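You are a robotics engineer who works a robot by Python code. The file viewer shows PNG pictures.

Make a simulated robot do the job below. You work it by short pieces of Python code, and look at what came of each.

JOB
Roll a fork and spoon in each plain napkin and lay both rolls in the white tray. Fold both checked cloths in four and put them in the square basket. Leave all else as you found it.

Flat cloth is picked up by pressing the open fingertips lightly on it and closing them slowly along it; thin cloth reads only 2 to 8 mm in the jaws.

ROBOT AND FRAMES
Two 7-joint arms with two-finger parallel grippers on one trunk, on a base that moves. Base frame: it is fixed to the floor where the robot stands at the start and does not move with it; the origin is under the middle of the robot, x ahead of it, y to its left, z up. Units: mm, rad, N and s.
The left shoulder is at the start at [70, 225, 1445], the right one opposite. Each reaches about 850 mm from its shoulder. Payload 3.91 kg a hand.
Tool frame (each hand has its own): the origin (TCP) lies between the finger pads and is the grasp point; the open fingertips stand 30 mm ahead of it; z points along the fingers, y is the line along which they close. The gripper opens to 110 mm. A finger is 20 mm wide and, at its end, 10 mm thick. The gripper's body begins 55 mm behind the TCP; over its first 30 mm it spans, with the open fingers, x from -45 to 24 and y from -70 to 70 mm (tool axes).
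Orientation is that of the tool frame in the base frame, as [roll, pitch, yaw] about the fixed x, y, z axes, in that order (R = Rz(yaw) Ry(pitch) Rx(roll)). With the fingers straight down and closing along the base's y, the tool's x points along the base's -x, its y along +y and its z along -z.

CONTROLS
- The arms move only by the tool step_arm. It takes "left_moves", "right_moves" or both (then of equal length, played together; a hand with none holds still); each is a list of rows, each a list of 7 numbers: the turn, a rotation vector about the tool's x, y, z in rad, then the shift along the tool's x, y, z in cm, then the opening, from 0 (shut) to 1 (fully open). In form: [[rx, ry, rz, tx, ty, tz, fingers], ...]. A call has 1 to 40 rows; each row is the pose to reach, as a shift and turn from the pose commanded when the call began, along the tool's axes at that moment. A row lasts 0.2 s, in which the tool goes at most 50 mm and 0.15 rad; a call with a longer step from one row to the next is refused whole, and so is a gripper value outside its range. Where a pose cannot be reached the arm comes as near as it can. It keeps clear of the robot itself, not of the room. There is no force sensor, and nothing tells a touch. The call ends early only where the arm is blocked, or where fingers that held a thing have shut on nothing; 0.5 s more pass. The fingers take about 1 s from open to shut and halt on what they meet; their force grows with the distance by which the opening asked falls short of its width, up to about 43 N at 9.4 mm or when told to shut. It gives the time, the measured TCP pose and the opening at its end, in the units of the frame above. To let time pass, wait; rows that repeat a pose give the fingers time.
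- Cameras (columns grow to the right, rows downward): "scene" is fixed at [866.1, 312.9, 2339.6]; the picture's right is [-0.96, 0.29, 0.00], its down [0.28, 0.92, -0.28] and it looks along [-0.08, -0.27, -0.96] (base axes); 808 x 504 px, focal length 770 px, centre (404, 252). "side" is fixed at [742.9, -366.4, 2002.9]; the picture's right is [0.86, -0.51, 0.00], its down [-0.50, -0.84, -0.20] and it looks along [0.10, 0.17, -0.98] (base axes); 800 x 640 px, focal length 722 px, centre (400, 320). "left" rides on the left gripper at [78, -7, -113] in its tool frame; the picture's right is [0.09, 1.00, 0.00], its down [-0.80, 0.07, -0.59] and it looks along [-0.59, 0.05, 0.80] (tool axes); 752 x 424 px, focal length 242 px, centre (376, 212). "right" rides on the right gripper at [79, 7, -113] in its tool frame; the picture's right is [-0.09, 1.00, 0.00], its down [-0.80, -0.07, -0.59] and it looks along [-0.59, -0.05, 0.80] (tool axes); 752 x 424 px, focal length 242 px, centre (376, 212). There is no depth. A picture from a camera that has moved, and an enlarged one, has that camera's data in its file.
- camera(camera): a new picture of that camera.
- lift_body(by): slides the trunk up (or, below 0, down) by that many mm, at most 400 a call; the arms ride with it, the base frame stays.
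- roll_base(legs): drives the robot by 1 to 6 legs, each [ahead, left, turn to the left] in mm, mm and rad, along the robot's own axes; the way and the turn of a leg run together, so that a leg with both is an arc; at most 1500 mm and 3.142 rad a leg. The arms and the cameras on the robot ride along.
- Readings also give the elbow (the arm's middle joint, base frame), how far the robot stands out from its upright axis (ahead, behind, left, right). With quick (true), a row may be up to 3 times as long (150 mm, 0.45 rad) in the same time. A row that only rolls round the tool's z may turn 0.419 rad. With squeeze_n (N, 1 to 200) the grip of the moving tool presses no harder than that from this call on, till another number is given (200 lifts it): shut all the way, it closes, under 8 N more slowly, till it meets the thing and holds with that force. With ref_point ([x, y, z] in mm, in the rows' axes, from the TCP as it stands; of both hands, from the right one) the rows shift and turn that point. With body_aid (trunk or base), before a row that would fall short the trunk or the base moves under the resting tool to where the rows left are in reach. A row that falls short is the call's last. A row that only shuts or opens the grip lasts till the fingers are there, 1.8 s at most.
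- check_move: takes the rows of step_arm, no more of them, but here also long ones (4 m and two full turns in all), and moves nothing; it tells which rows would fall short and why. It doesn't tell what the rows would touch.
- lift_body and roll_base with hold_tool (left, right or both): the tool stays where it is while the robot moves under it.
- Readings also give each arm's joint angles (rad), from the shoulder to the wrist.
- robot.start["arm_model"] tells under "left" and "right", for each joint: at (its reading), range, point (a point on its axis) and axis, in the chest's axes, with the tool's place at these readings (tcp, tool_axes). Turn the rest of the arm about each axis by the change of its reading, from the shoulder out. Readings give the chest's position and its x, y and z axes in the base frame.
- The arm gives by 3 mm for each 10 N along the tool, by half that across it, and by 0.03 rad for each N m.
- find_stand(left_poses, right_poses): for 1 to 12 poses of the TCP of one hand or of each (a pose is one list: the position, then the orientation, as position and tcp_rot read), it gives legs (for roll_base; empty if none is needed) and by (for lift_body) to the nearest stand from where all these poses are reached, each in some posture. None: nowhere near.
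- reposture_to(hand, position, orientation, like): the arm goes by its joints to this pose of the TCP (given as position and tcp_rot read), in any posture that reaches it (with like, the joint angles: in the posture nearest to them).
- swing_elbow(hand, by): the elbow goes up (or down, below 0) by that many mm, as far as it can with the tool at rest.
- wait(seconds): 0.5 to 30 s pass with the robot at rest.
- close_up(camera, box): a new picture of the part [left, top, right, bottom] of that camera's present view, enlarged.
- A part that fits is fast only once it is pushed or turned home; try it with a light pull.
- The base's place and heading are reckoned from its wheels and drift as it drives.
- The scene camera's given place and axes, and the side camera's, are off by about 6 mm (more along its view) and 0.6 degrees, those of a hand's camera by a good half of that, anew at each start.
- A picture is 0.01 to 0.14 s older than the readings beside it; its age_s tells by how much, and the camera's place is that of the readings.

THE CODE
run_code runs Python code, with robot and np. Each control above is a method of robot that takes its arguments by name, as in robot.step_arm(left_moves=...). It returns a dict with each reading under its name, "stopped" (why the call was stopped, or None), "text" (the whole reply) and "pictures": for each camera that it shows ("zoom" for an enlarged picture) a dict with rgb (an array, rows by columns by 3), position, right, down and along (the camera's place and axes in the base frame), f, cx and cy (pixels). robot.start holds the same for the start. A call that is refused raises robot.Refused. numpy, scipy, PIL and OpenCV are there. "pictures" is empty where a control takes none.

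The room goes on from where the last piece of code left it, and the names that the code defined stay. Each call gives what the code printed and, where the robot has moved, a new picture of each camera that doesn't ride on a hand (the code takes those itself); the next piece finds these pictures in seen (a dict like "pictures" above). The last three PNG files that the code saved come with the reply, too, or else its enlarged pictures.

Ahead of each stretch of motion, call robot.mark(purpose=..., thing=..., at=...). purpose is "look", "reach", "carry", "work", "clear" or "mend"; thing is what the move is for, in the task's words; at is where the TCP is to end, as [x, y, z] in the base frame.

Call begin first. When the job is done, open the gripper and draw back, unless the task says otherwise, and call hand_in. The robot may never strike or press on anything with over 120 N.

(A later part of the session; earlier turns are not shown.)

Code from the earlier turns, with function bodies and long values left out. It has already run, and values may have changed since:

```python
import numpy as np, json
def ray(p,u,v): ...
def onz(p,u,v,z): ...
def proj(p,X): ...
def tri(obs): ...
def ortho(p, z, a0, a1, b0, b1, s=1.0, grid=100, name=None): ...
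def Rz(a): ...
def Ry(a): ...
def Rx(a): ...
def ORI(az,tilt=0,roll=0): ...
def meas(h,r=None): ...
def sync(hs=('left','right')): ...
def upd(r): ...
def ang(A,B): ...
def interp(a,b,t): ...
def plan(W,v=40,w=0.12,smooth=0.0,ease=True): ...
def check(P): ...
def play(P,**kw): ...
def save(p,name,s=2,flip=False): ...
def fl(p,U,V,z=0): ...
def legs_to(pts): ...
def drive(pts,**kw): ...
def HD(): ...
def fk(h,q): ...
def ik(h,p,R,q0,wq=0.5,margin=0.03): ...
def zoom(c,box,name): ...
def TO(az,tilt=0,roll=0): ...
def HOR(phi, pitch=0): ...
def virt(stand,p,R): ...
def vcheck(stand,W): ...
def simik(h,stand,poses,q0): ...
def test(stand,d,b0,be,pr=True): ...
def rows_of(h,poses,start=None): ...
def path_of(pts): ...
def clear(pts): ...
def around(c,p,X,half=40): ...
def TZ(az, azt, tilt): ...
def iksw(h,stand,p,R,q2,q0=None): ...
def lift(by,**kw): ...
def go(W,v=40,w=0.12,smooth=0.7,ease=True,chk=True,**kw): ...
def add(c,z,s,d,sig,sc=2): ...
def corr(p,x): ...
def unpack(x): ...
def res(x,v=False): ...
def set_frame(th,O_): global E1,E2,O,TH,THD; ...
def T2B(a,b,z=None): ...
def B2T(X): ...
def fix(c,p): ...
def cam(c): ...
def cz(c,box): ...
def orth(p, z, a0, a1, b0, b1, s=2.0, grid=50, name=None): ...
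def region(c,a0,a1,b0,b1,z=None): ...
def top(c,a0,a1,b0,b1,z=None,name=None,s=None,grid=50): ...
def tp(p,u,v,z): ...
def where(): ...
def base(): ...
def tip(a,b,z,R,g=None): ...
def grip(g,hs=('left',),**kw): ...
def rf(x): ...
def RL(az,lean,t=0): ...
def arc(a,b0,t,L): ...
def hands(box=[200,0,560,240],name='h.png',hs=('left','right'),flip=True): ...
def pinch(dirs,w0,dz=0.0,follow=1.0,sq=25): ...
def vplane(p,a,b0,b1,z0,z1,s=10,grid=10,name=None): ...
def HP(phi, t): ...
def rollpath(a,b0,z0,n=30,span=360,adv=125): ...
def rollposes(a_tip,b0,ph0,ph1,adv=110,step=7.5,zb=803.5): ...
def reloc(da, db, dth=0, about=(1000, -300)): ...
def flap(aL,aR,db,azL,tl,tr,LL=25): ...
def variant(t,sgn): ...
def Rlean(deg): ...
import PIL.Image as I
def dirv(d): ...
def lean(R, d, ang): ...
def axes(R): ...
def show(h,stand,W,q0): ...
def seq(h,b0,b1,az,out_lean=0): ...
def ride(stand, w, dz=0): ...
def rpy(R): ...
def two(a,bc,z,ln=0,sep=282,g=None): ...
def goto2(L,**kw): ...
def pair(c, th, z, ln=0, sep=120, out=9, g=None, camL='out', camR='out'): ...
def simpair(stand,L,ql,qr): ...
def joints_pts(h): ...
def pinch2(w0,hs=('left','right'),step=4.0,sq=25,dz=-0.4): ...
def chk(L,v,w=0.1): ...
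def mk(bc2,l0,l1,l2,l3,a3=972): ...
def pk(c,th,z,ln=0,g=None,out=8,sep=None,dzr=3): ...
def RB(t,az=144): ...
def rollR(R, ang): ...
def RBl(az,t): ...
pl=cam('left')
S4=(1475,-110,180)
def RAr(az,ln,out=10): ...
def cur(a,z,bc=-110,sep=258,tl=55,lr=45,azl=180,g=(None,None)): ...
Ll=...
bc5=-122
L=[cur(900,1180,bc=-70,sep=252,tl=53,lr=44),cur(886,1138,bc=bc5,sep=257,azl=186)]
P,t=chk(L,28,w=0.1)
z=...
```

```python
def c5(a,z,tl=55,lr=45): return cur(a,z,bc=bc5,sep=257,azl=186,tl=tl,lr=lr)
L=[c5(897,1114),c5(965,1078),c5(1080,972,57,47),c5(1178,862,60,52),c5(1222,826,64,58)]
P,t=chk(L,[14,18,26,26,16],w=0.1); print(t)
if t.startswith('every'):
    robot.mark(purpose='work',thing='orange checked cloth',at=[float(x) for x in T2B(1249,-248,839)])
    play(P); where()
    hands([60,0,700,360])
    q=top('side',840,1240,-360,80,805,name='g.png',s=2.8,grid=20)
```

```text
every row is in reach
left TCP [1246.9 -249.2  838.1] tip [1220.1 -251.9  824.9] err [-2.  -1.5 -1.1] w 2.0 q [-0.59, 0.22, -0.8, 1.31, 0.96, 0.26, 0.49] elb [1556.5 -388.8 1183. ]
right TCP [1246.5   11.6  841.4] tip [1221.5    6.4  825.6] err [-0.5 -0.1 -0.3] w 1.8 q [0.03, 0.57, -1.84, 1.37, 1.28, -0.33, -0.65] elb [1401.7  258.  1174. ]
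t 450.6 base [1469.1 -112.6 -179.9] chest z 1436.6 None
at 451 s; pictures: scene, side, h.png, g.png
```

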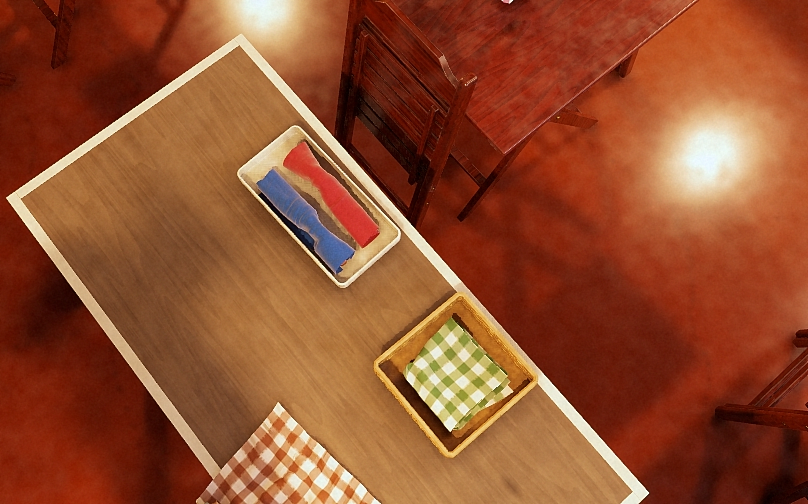

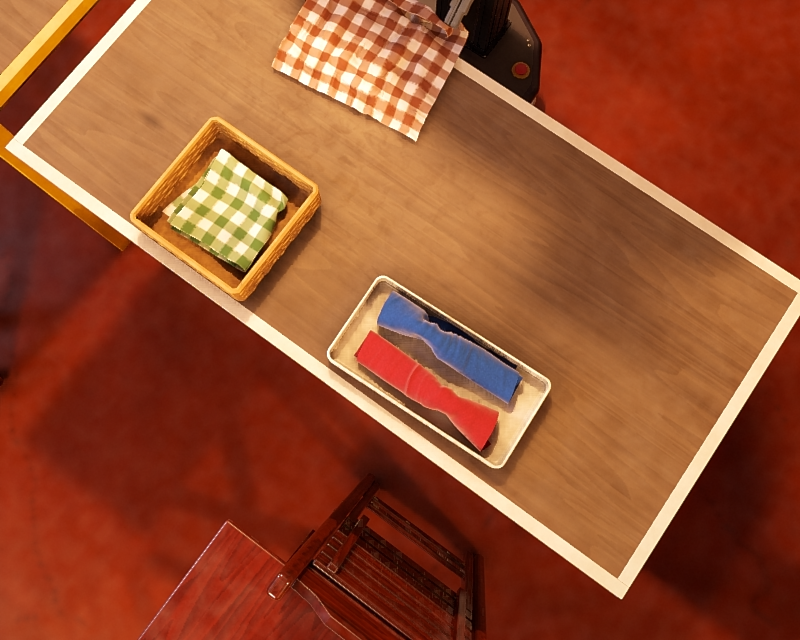

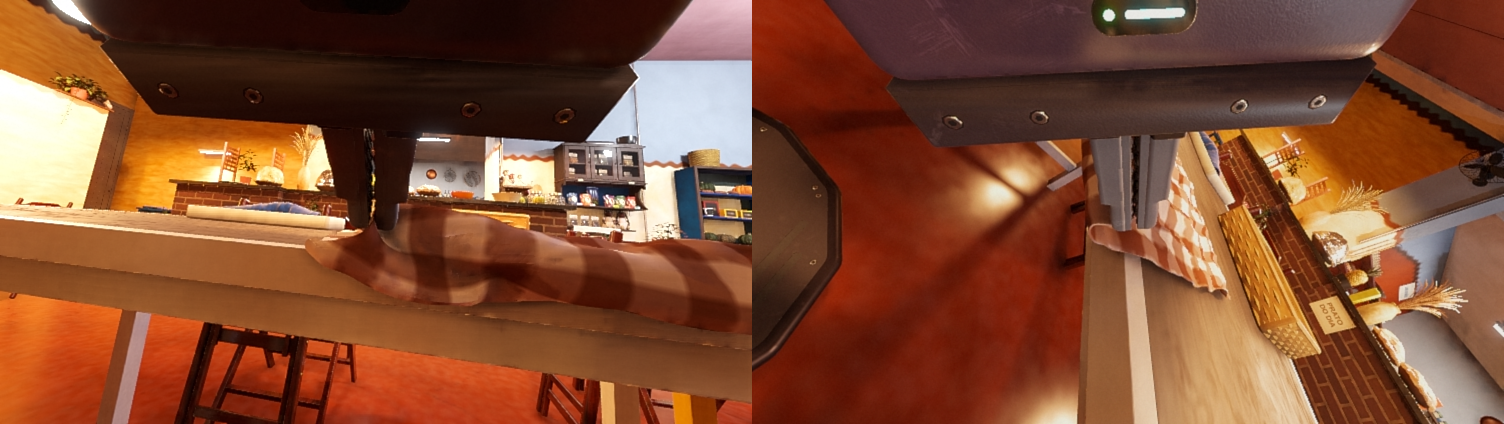

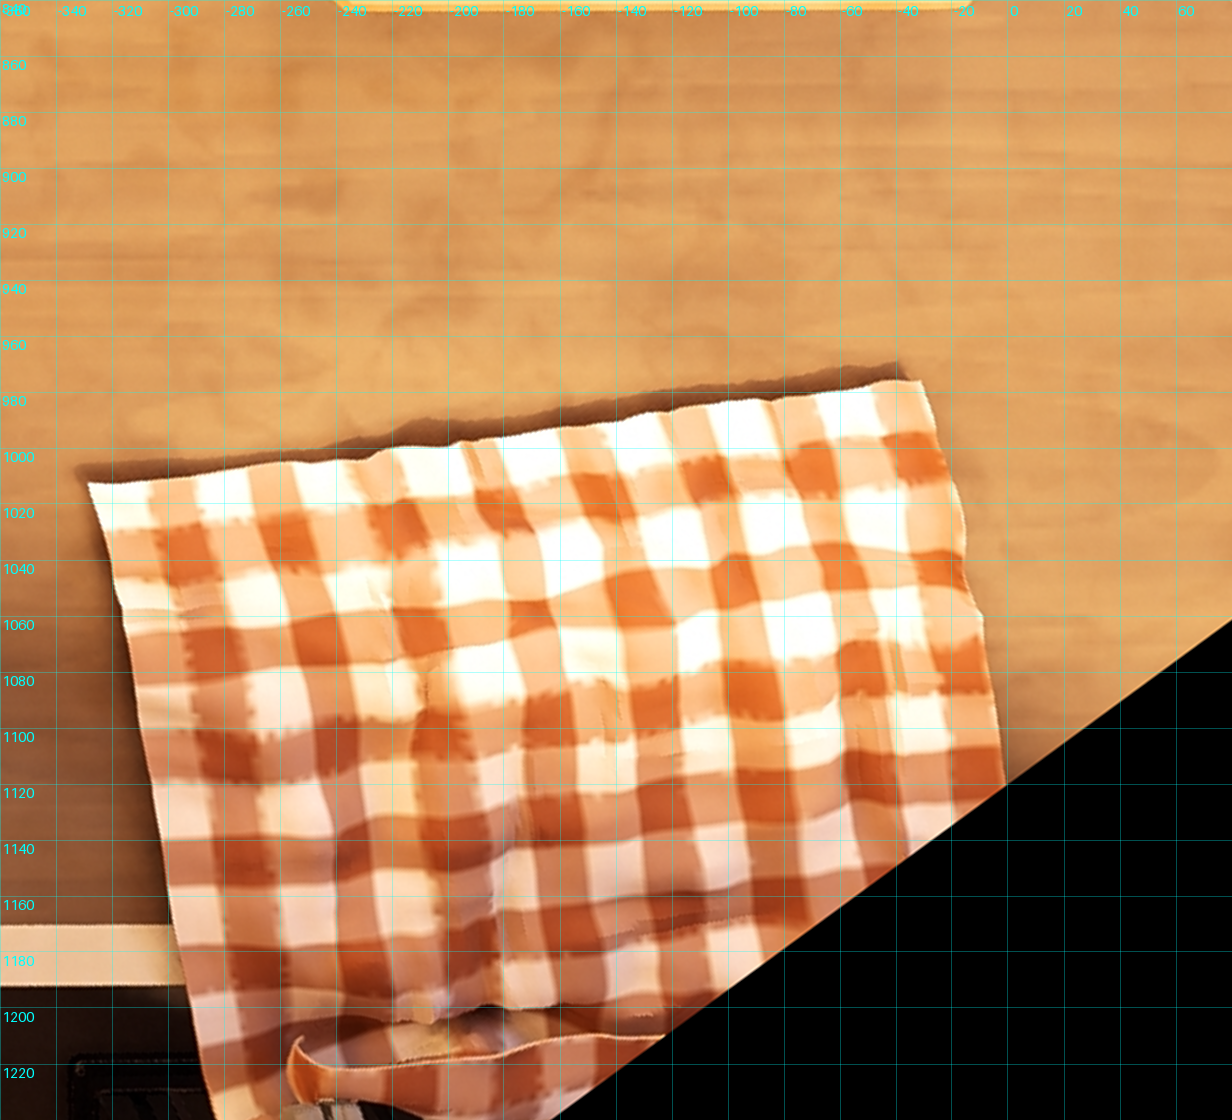

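```python
ea=np.array([np.cos(np.radians(6.9)),np.sin(np.radians(6.9))])
def fo(dl,dr,z,tl,lr,azl=187,azr=277,gl=None,gr=None,zl=0):
    l=np.array([1008,-296])+ea*dl; r_=np.array([977.2,-41])+ea*dr
    return tip(l[0],l[1],z+zl,TO(azl,tl),gl),tip(r_[0],r_[1],z,RAr(azr,lr),gr)
L=[fo(205,222,872,52,44,186,272),fo(150,158,908,40,26),fo(90,95,880,28,10),fo(48,52,842,20,2)]
P,t=chk(L,[16,20,20,16],w=0.1); print(t)
print([round(float(np.linalg.norm((l[0]+30*l[1][:,2])-(r_[0]+30*r_[1][:,2])))) for l,r_ in zip(P['left'],P['right'])])
if t.startswith('every'):
    robot.mark(purpose='work',thing='orange checked cloth',at=[float(x) for x in T2B(1066,-290,870)])
    play(P); where()
    hands([130,0,630,300])
    q=top('side',940,1240,-360,40,805,name='g.png',s=3,grid=20)
```

```text
every row is in reach
[257, 257, 257, 257, 257, 257, 257, 257, 257, 257, 257, 257, 257, 257, 257, 257, 257]
left TCP [1063.7 -290.6  869.2] tip [1053.4 -291.6  841. ] err [-2.2 -1.6 -1. ] w 2.0 q [-0.26, 0.21, -0.34, 1.66, 0.11, -1.03, 0.41] elb [1460.1 -393.6 1147. ]
right TCP [1028.2  -30.3  871.1] tip [1027.9  -35.6  841.6] err [-1.  -0.8 -0.4] w 1.8 q [0.61, 0.41, -1.09, 1.2, -1.05, -0.6, 0.21] elb [1234.2  215.  1212. ]
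t 454.4 base [1469.1 -112.6 -179.9] chest z 1437.3 None
at 455 s; pictures: scene, side, h.png, g.png
```

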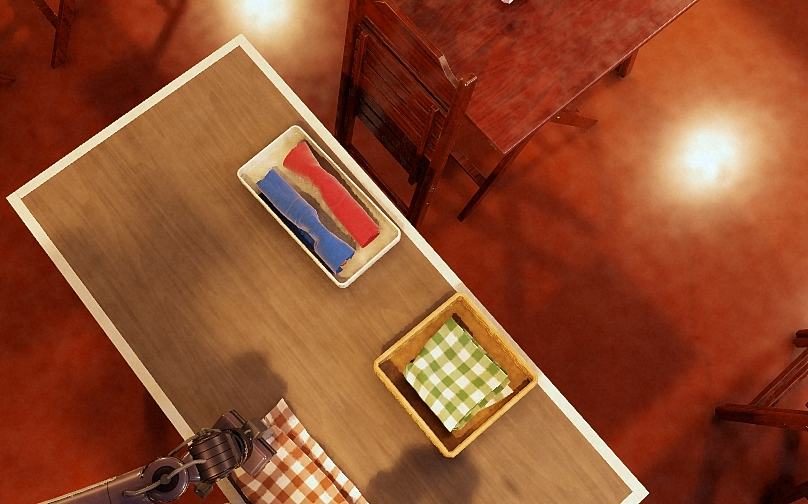

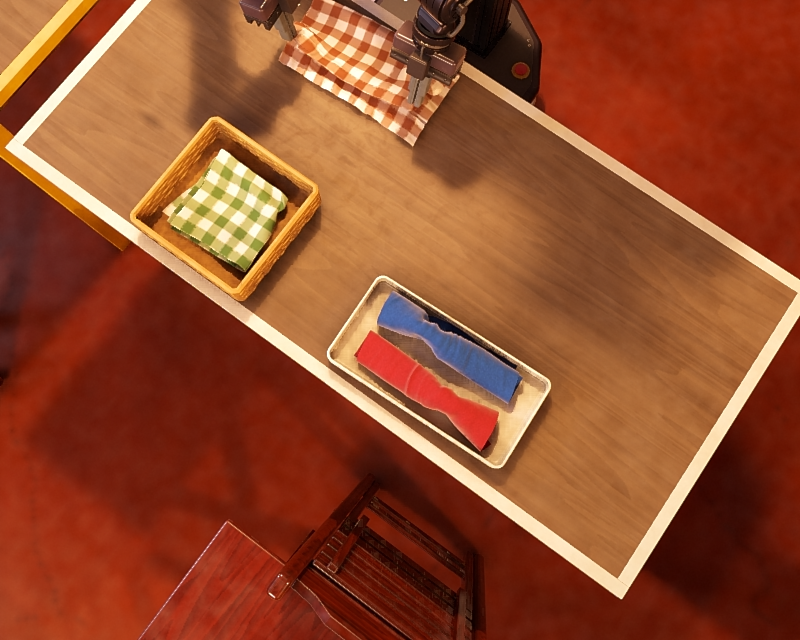

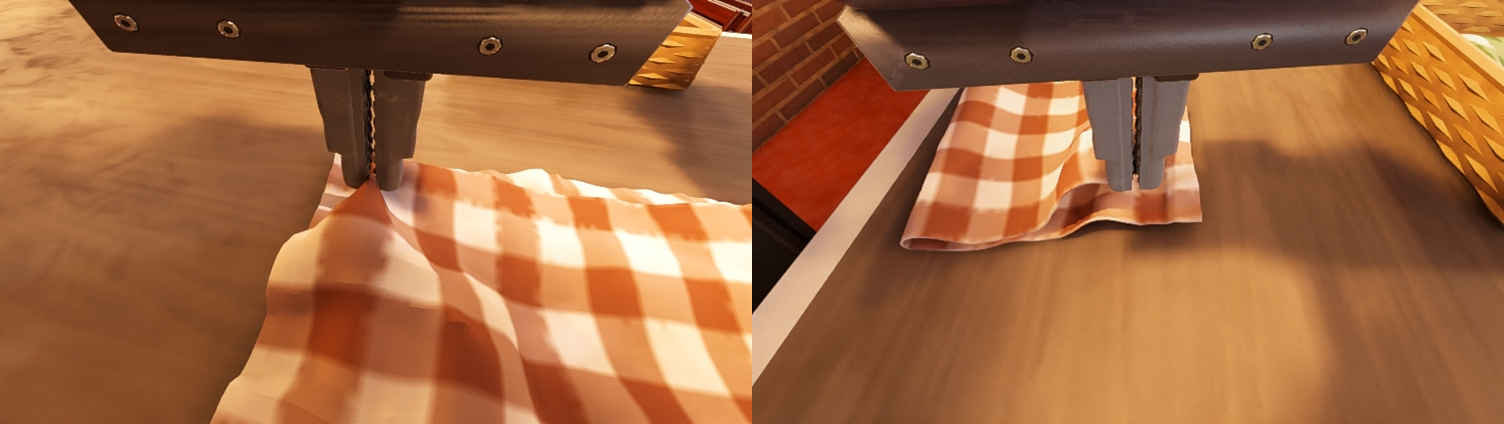

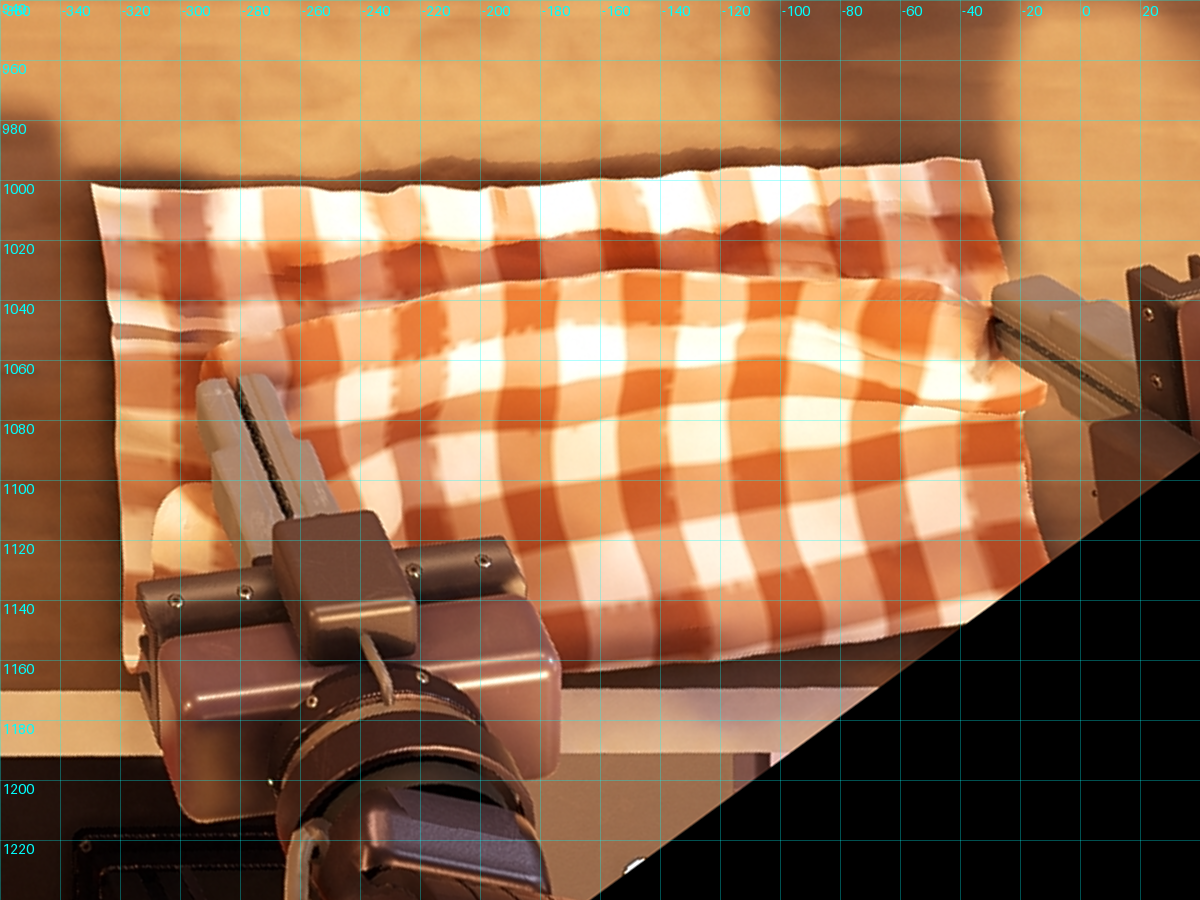

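```python
pl=cam('left'); pr=cam('right')
orth(pr,805,960,1180,-140,20,s=4.5,grid=20,name='or.png')
orth(pl,805,960,1180,-360,-160,s=4.5,grid=20,name='ol.png')
q=top('scene',960,1180,-360,-100,805,name='g.png',s=4.5,grid=20)
```

```text
at 455 s; pictures: or.png, ol.png, g.png
```

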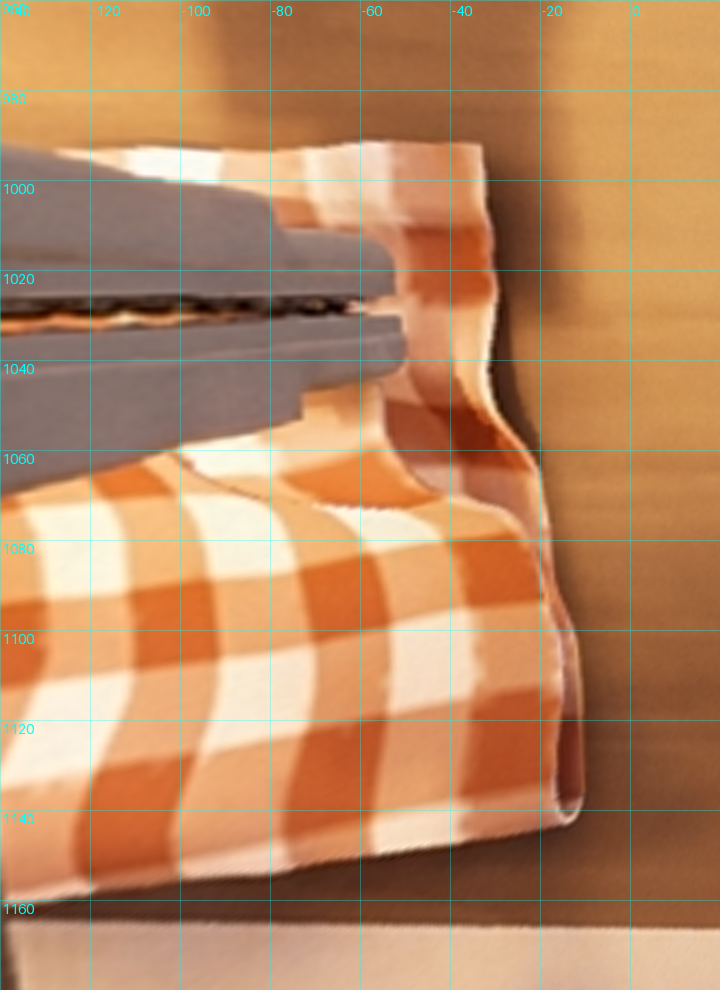

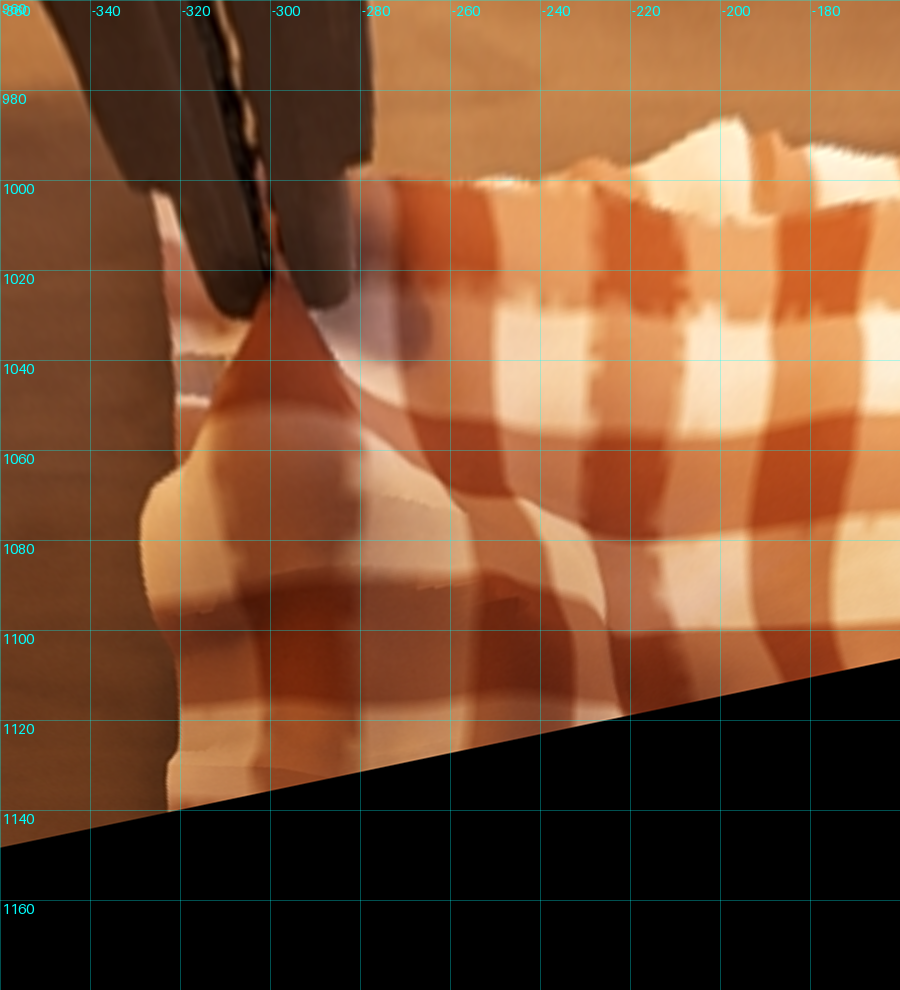

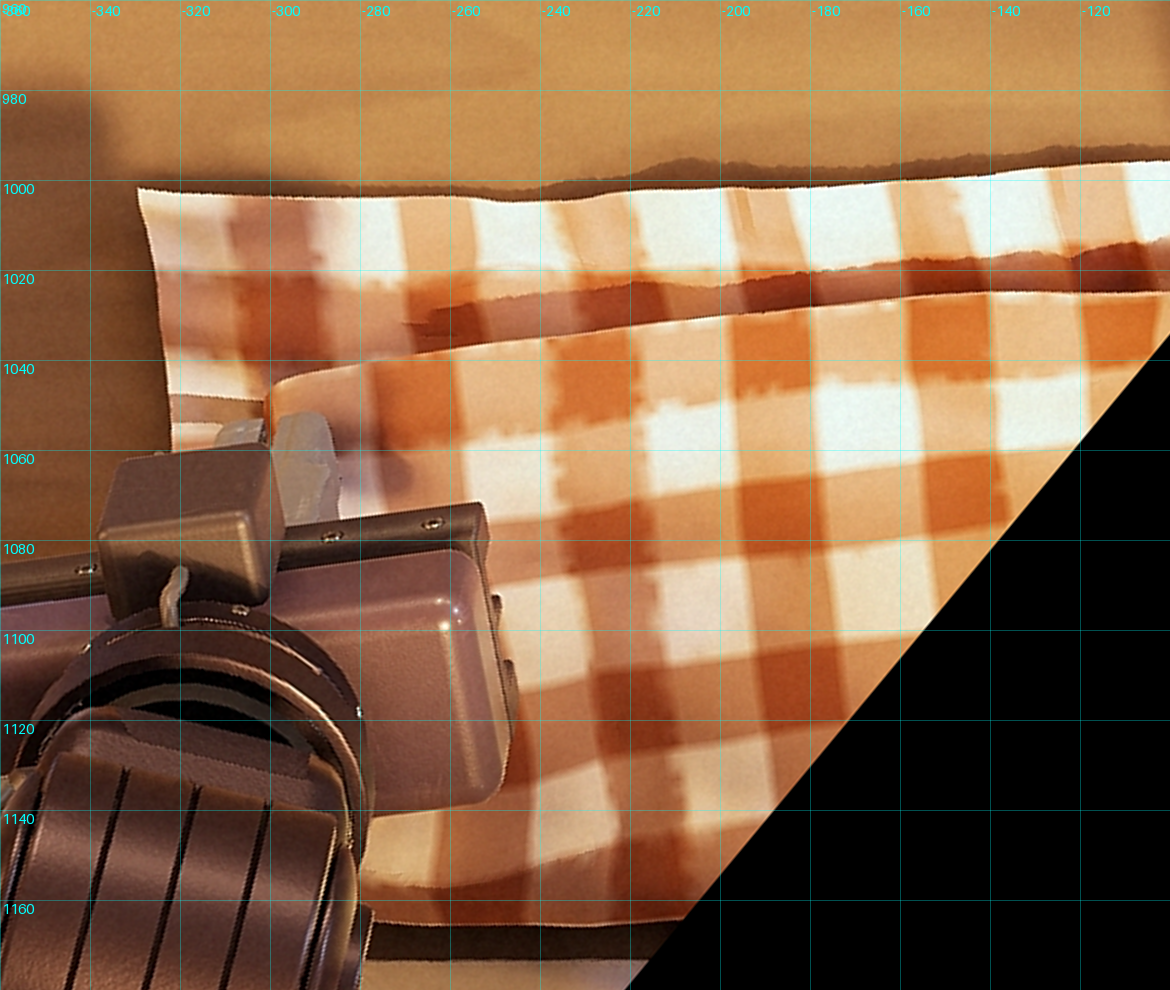

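```python
W={'left':[tip(1040,-293,826,TO(185,16)),tip(1026,-294.5,811,TO(183,12))],
   'right':[tip(1022,-37,828,RAr(274,-6)),tip(1016,-38,814,RAr(272,-16,8))]}
go(W,v=7,w=0.07)
where()
hands([130,0,630,300])
q=top('side',940,1240,-360,40,805,name='g.png',s=3,grid=20)
q=top('scene',960,1180,-360,-80,806,name='g2.png',s=4.5,grid=20)
```

```text
left TCP [1030.2 -295.3  839.1] tip [1023.9 -295.7  809.8] err [-2.1 -1.1 -1.2] w 2.0 q [-0.08, 0.11, -0.22, 1.41, -0.07, -1.11, 0.36] elb [1408.4 -367.  1138. ]
right TCP [1004.1  -35.4  840.2] tip [1012.4  -39.2  811.6] err [-3.6 -1.3 -2.4] w 1.8 q [0.89, -0.11, -0.82, 0.04, -1.09, -0.62, -0.22] elb [1165.5   65.  1261. ]
t 456.7 base [1469.1 -112.6 -179.9] chest z 1437.1 None
at 457 s; pictures: scene, side, h.png, g.png, g2.png
```

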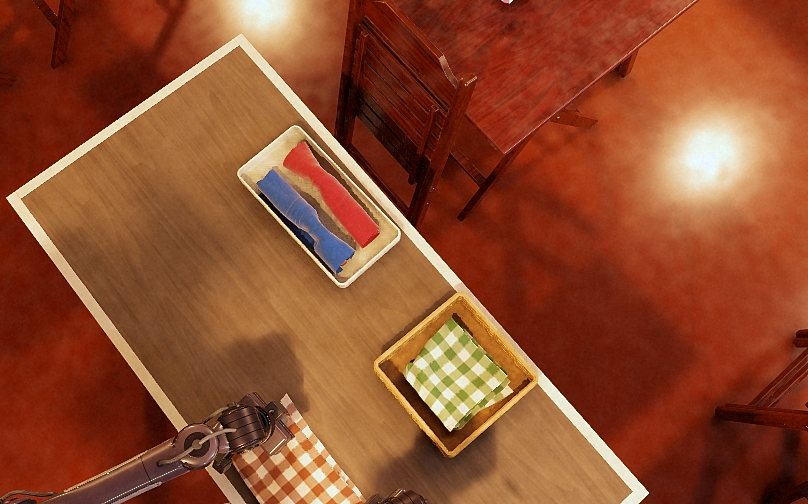

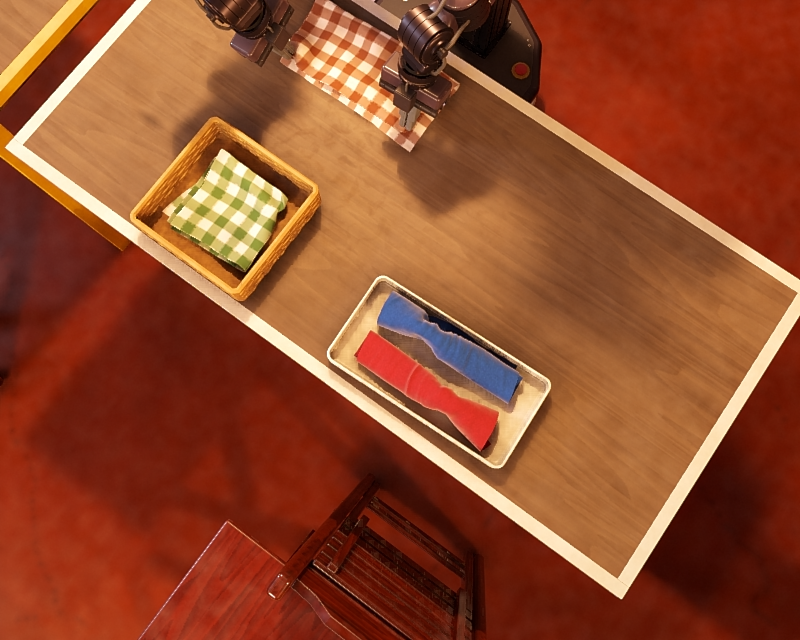

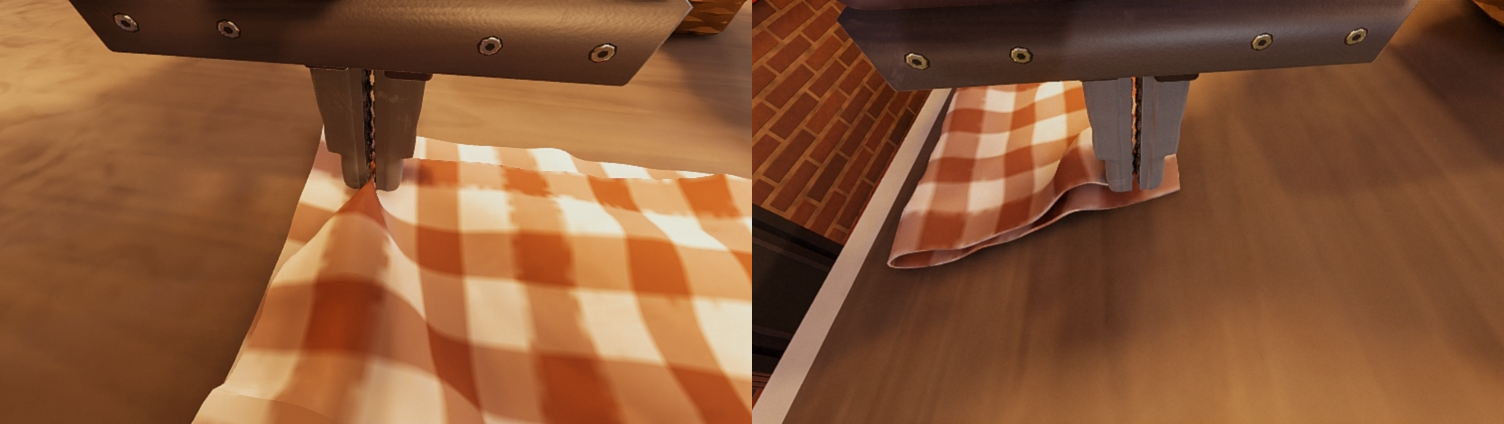

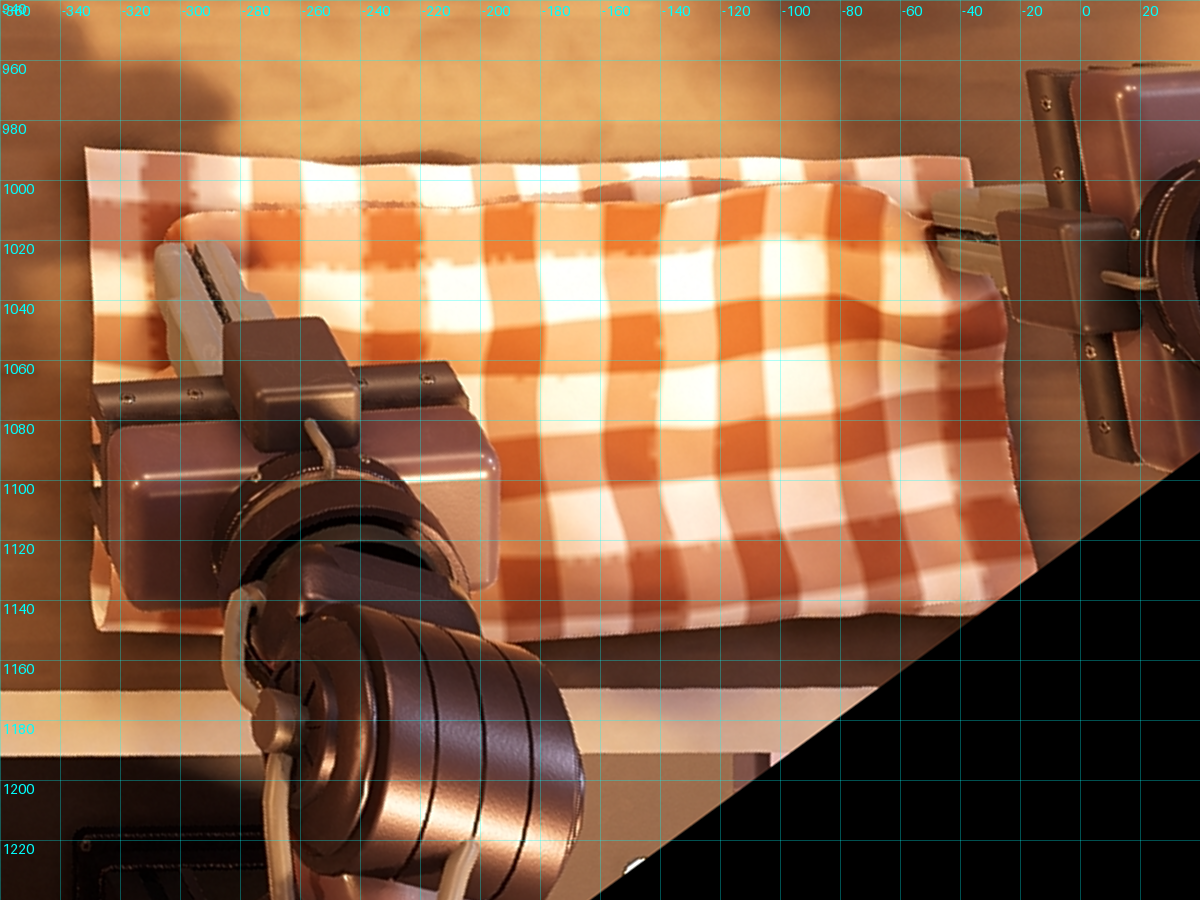

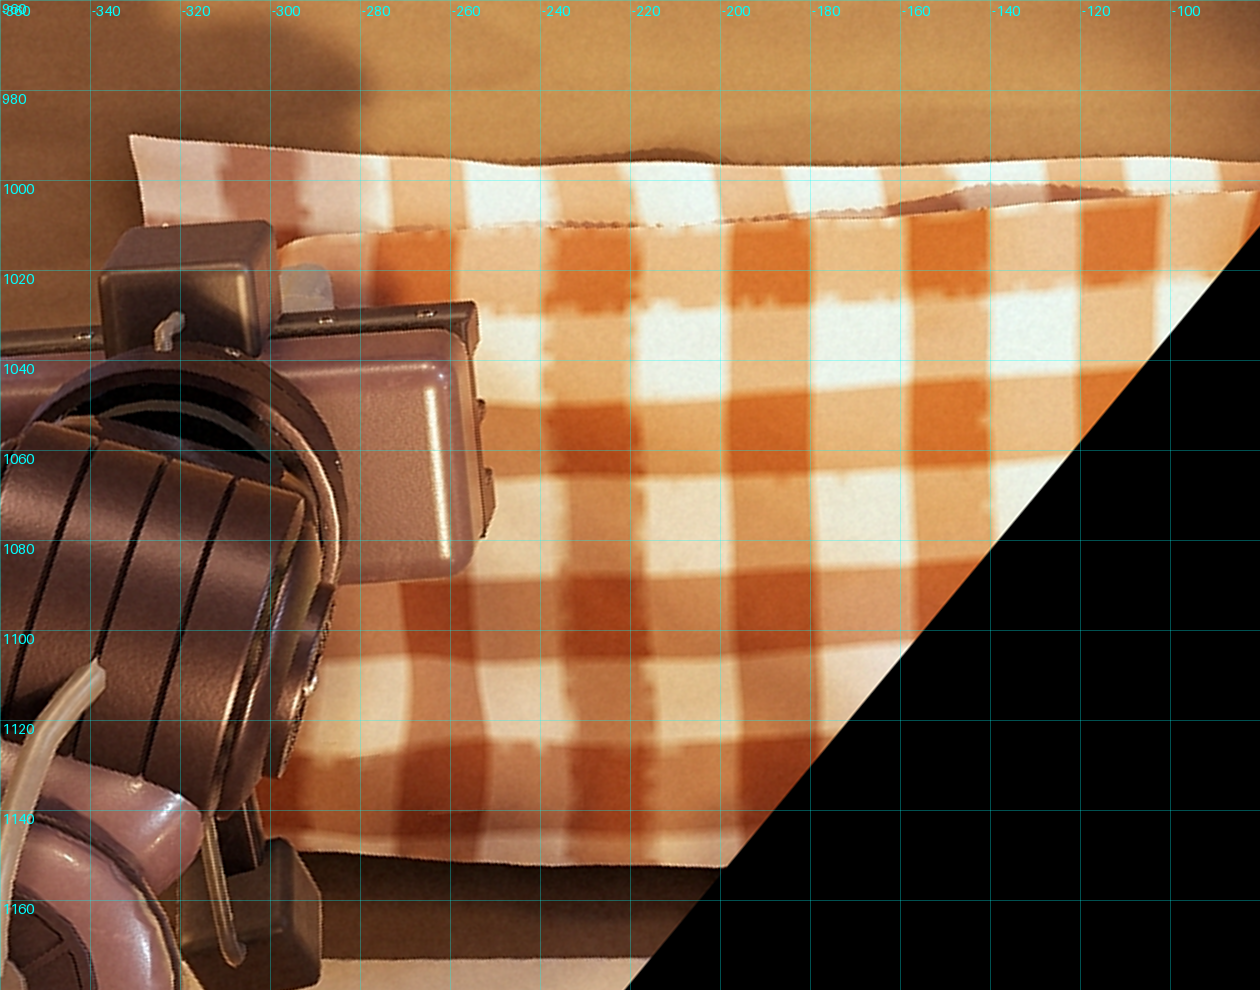

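```python
import inspect
where()
```

```text
left TCP [1030.2 -295.3  839.1] tip [1023.9 -295.7  809.8] err [-2.1 -1.1 -1.2] w 2.0 q [-0.08, 0.11, -0.22, 1.41, -0.07, -1.11, 0.36] elb [1408.4 -367.  1138. ]
right TCP [1004.1  -35.4  840.2] tip [1012.4  -39.2  811.6] err [-3.6 -1.3 -2.4] w 1.8 q [0.89, -0.11, -0.82, 0.04, -1.09, -0.62, -0.22] elb [1165.5   65.  1261. ]
t 456.7 base [1469.1 -112.6 -179.9] chest z 1437.1 None
at 457 s; pictures: none, as the robot has not moved
```

```python
ps=hands([230,20,520,220],'h.png')
top('side',940,1200,-380,30,z=806,name='s1.png')
top('scene',940,1200,-380,30,z=806,name='s2.png')
```

```text
at 457 s; pictures: h.png, s1.png, s2.png
```

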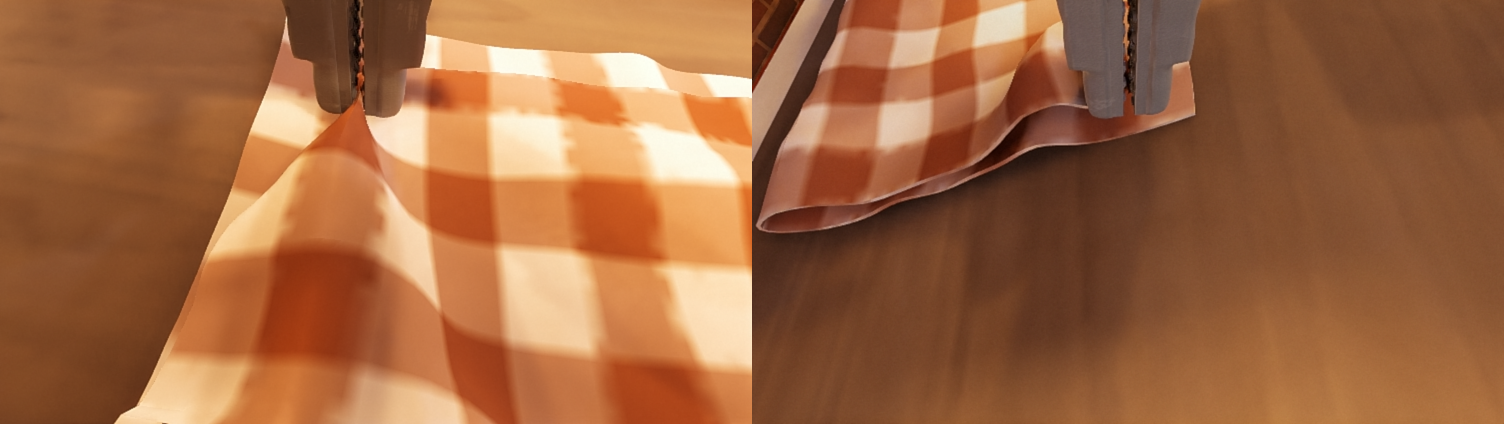

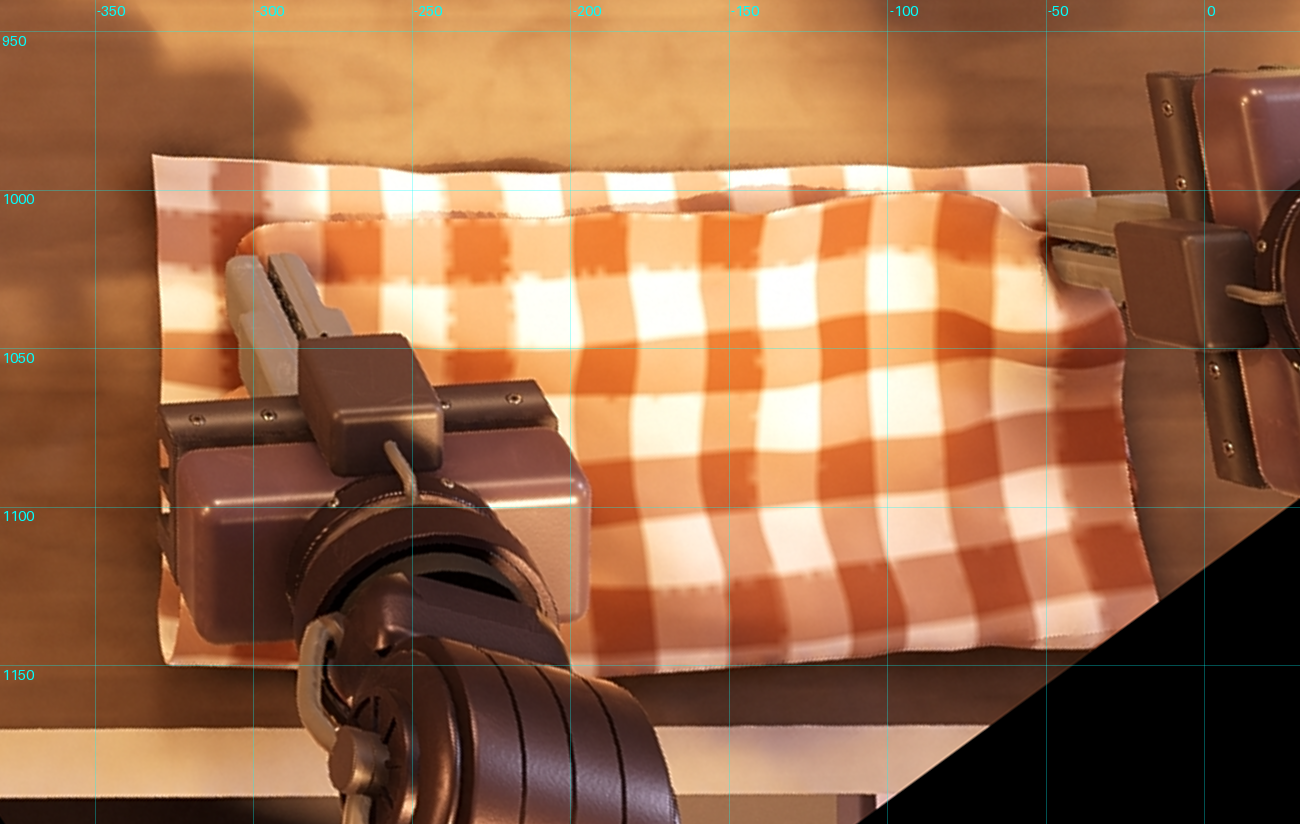

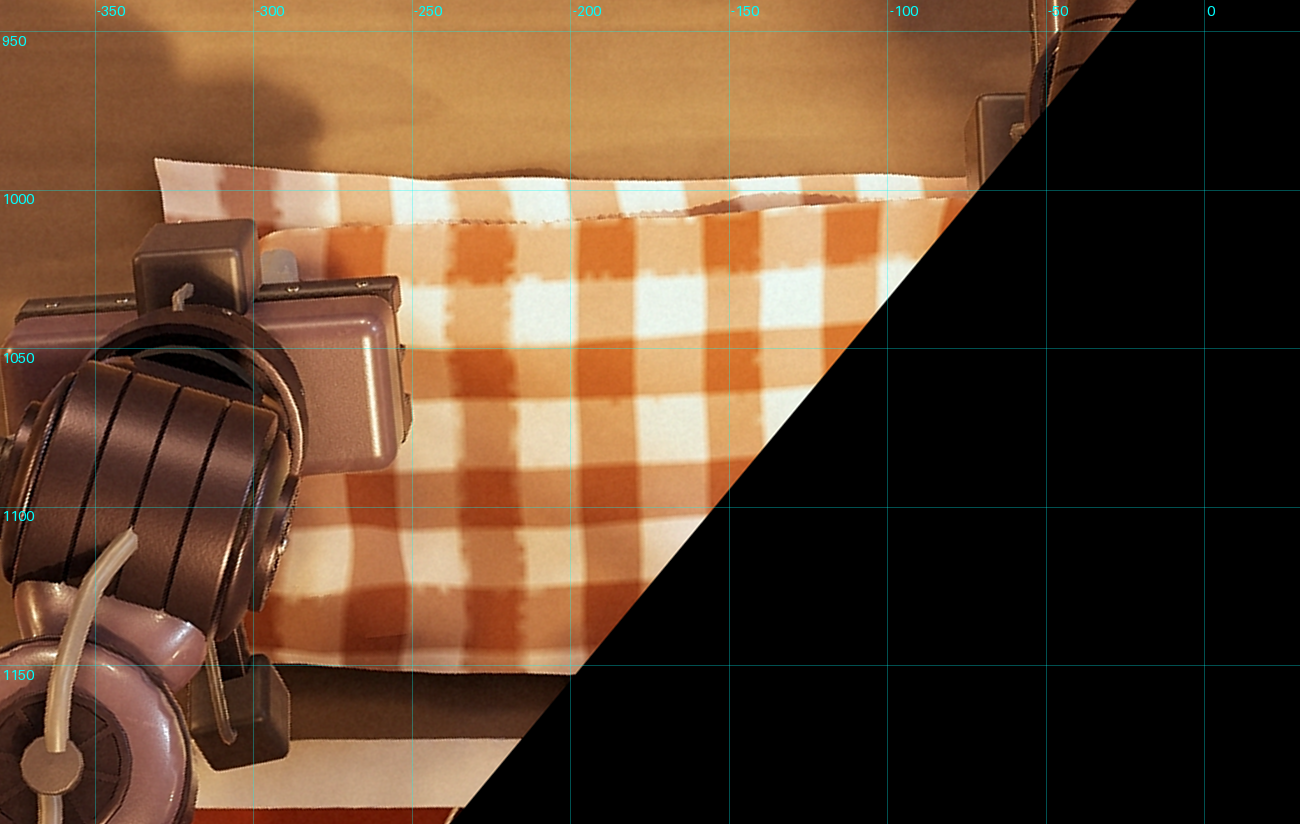

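```python
RLo=lean(TO(183,10),90,26)
W={'left':[tip(1023,-296,838,RLo,0)]}
P=plan(W,v=14,w=0.09)
print(check(P)['text'])
robot.mark(purpose='work',thing='orange checked cloth (turn out its curled corner)',at=W['left'][0][0].tolist())
r=go(W,v=14,w=0.09)
where()
ps=hands([230,20,520,220],'h.png',hs=('left',))
top('side',940,1200,-380,30,z=806,name='s1.png')
```

```text
7 rows: every row is in reach
every row is in reach
left TCP [1026.1 -283.1  864.2] tip [1021.  -296.2  837.7] err [-2.1 -0.3 -0.2] w 2.0 q [0.25, 0.3, -0.95, 1.3, 0.4, -1.44, 0.5] elb [1320.7 -410.8 1158. ]
right TCP [1003.6  -35.1  839.7] tip [1011.9  -38.9  811.1] err [-4.1 -1.  -2.9] w 1.8 q [0.89, -0.11, -0.82, 0.05, -1.1, -0.62, -0.22] elb [1165.5   65.  1261. ]
t 459.2 base [1469.1 -112.6 -179.9] chest z 1437.1 None
at 459 s; pictures: scene, side, h.png, s1.png
```

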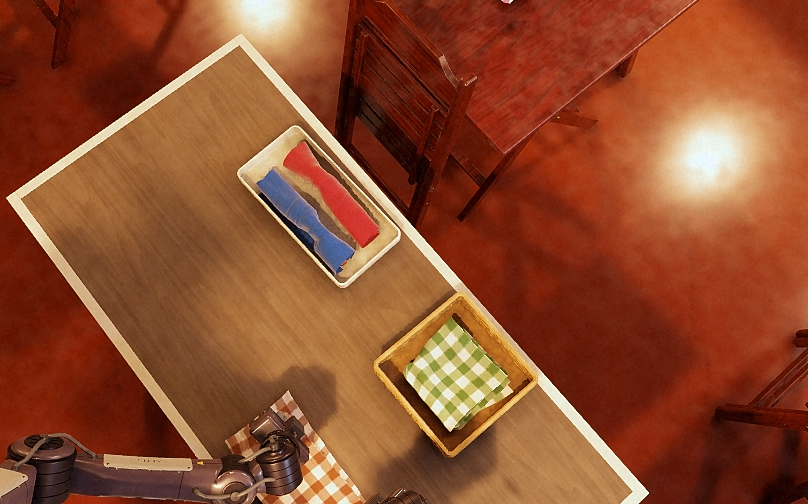

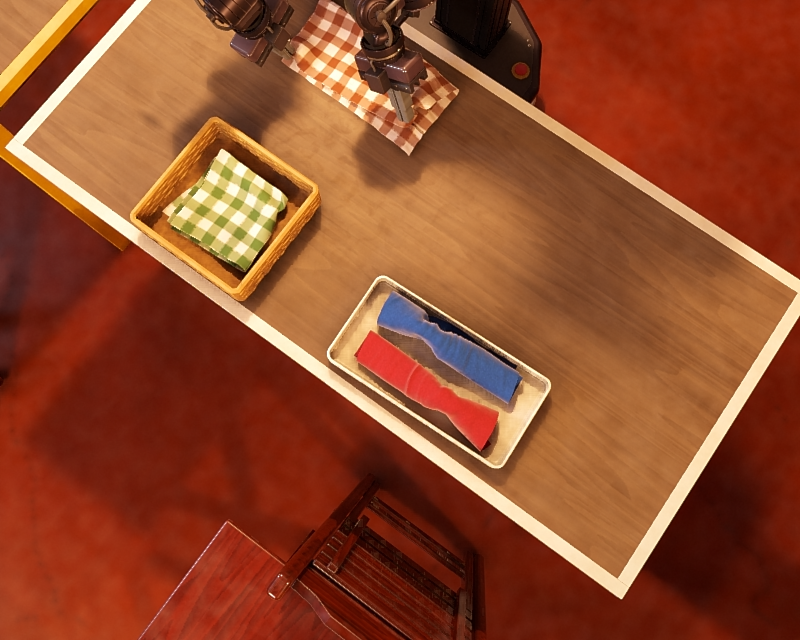

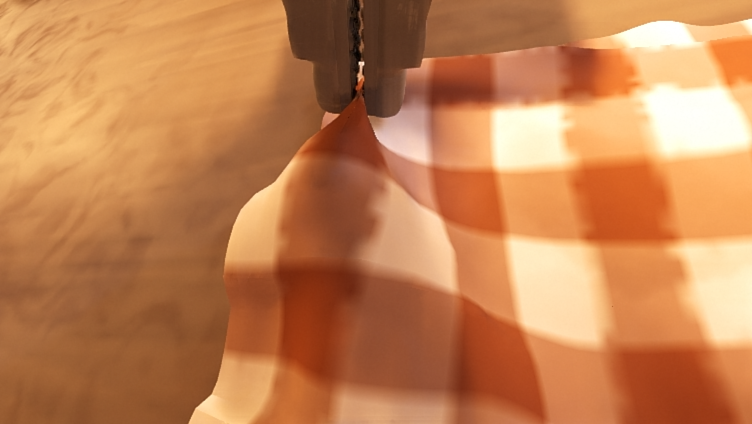

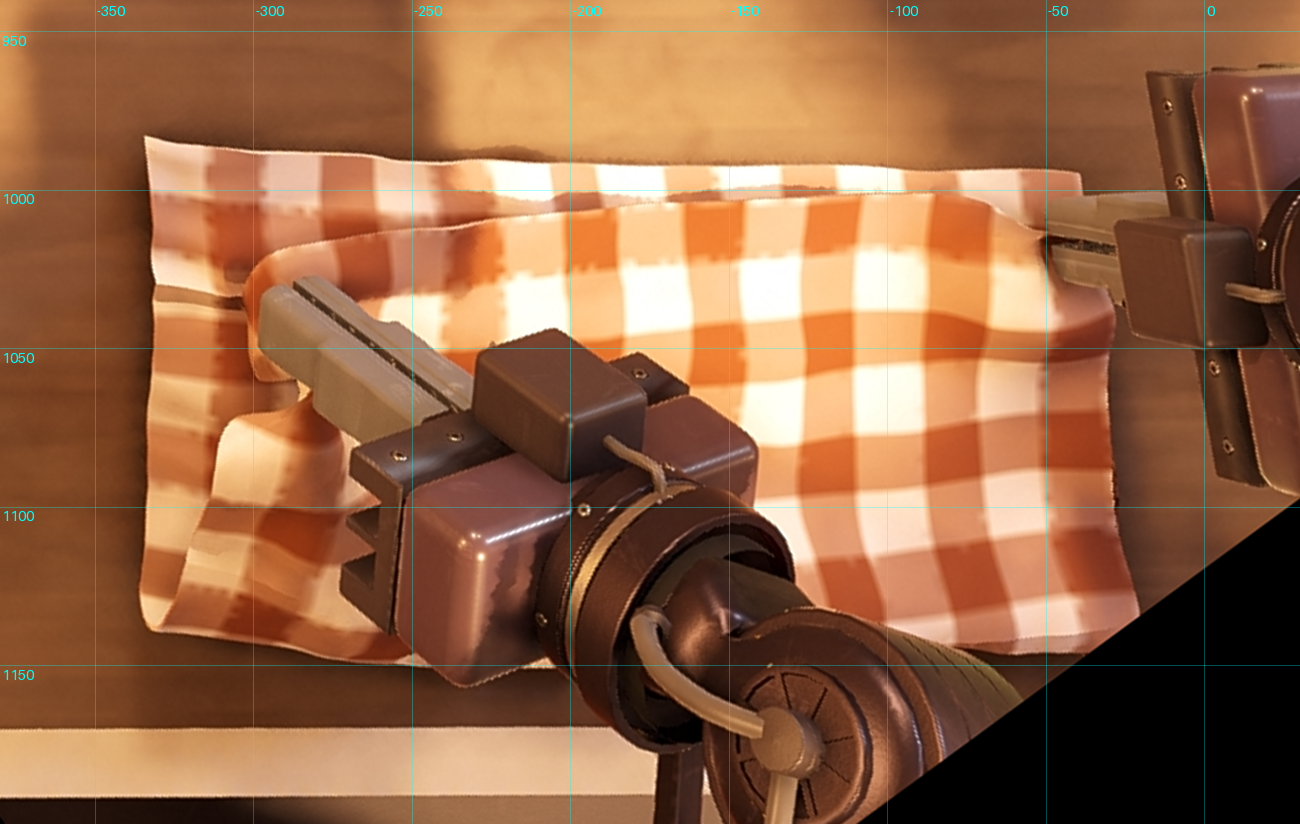

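```python
print(B2T(seen['side']['position']),B2T(seen['scene']['position']))
top('side',1000,1110,-340,-230,z=825,name='s1.png',grid=20)
top('scene',980,1110,-350,-230,z=825,name='s2.png',grid=20)
p=cam('right');uv=proj(p,T2B(1030,-300,825));print(uv)
I.fromarray(p['rgb']).rotate(180).save('h.png')
```

```text
[ 547.1 -615.4 2002.9] [ 938.6  -46.7 2339.6]
[400.1 336.6]
at 459 s; pictures: s1.png, s2.png, h.png
```

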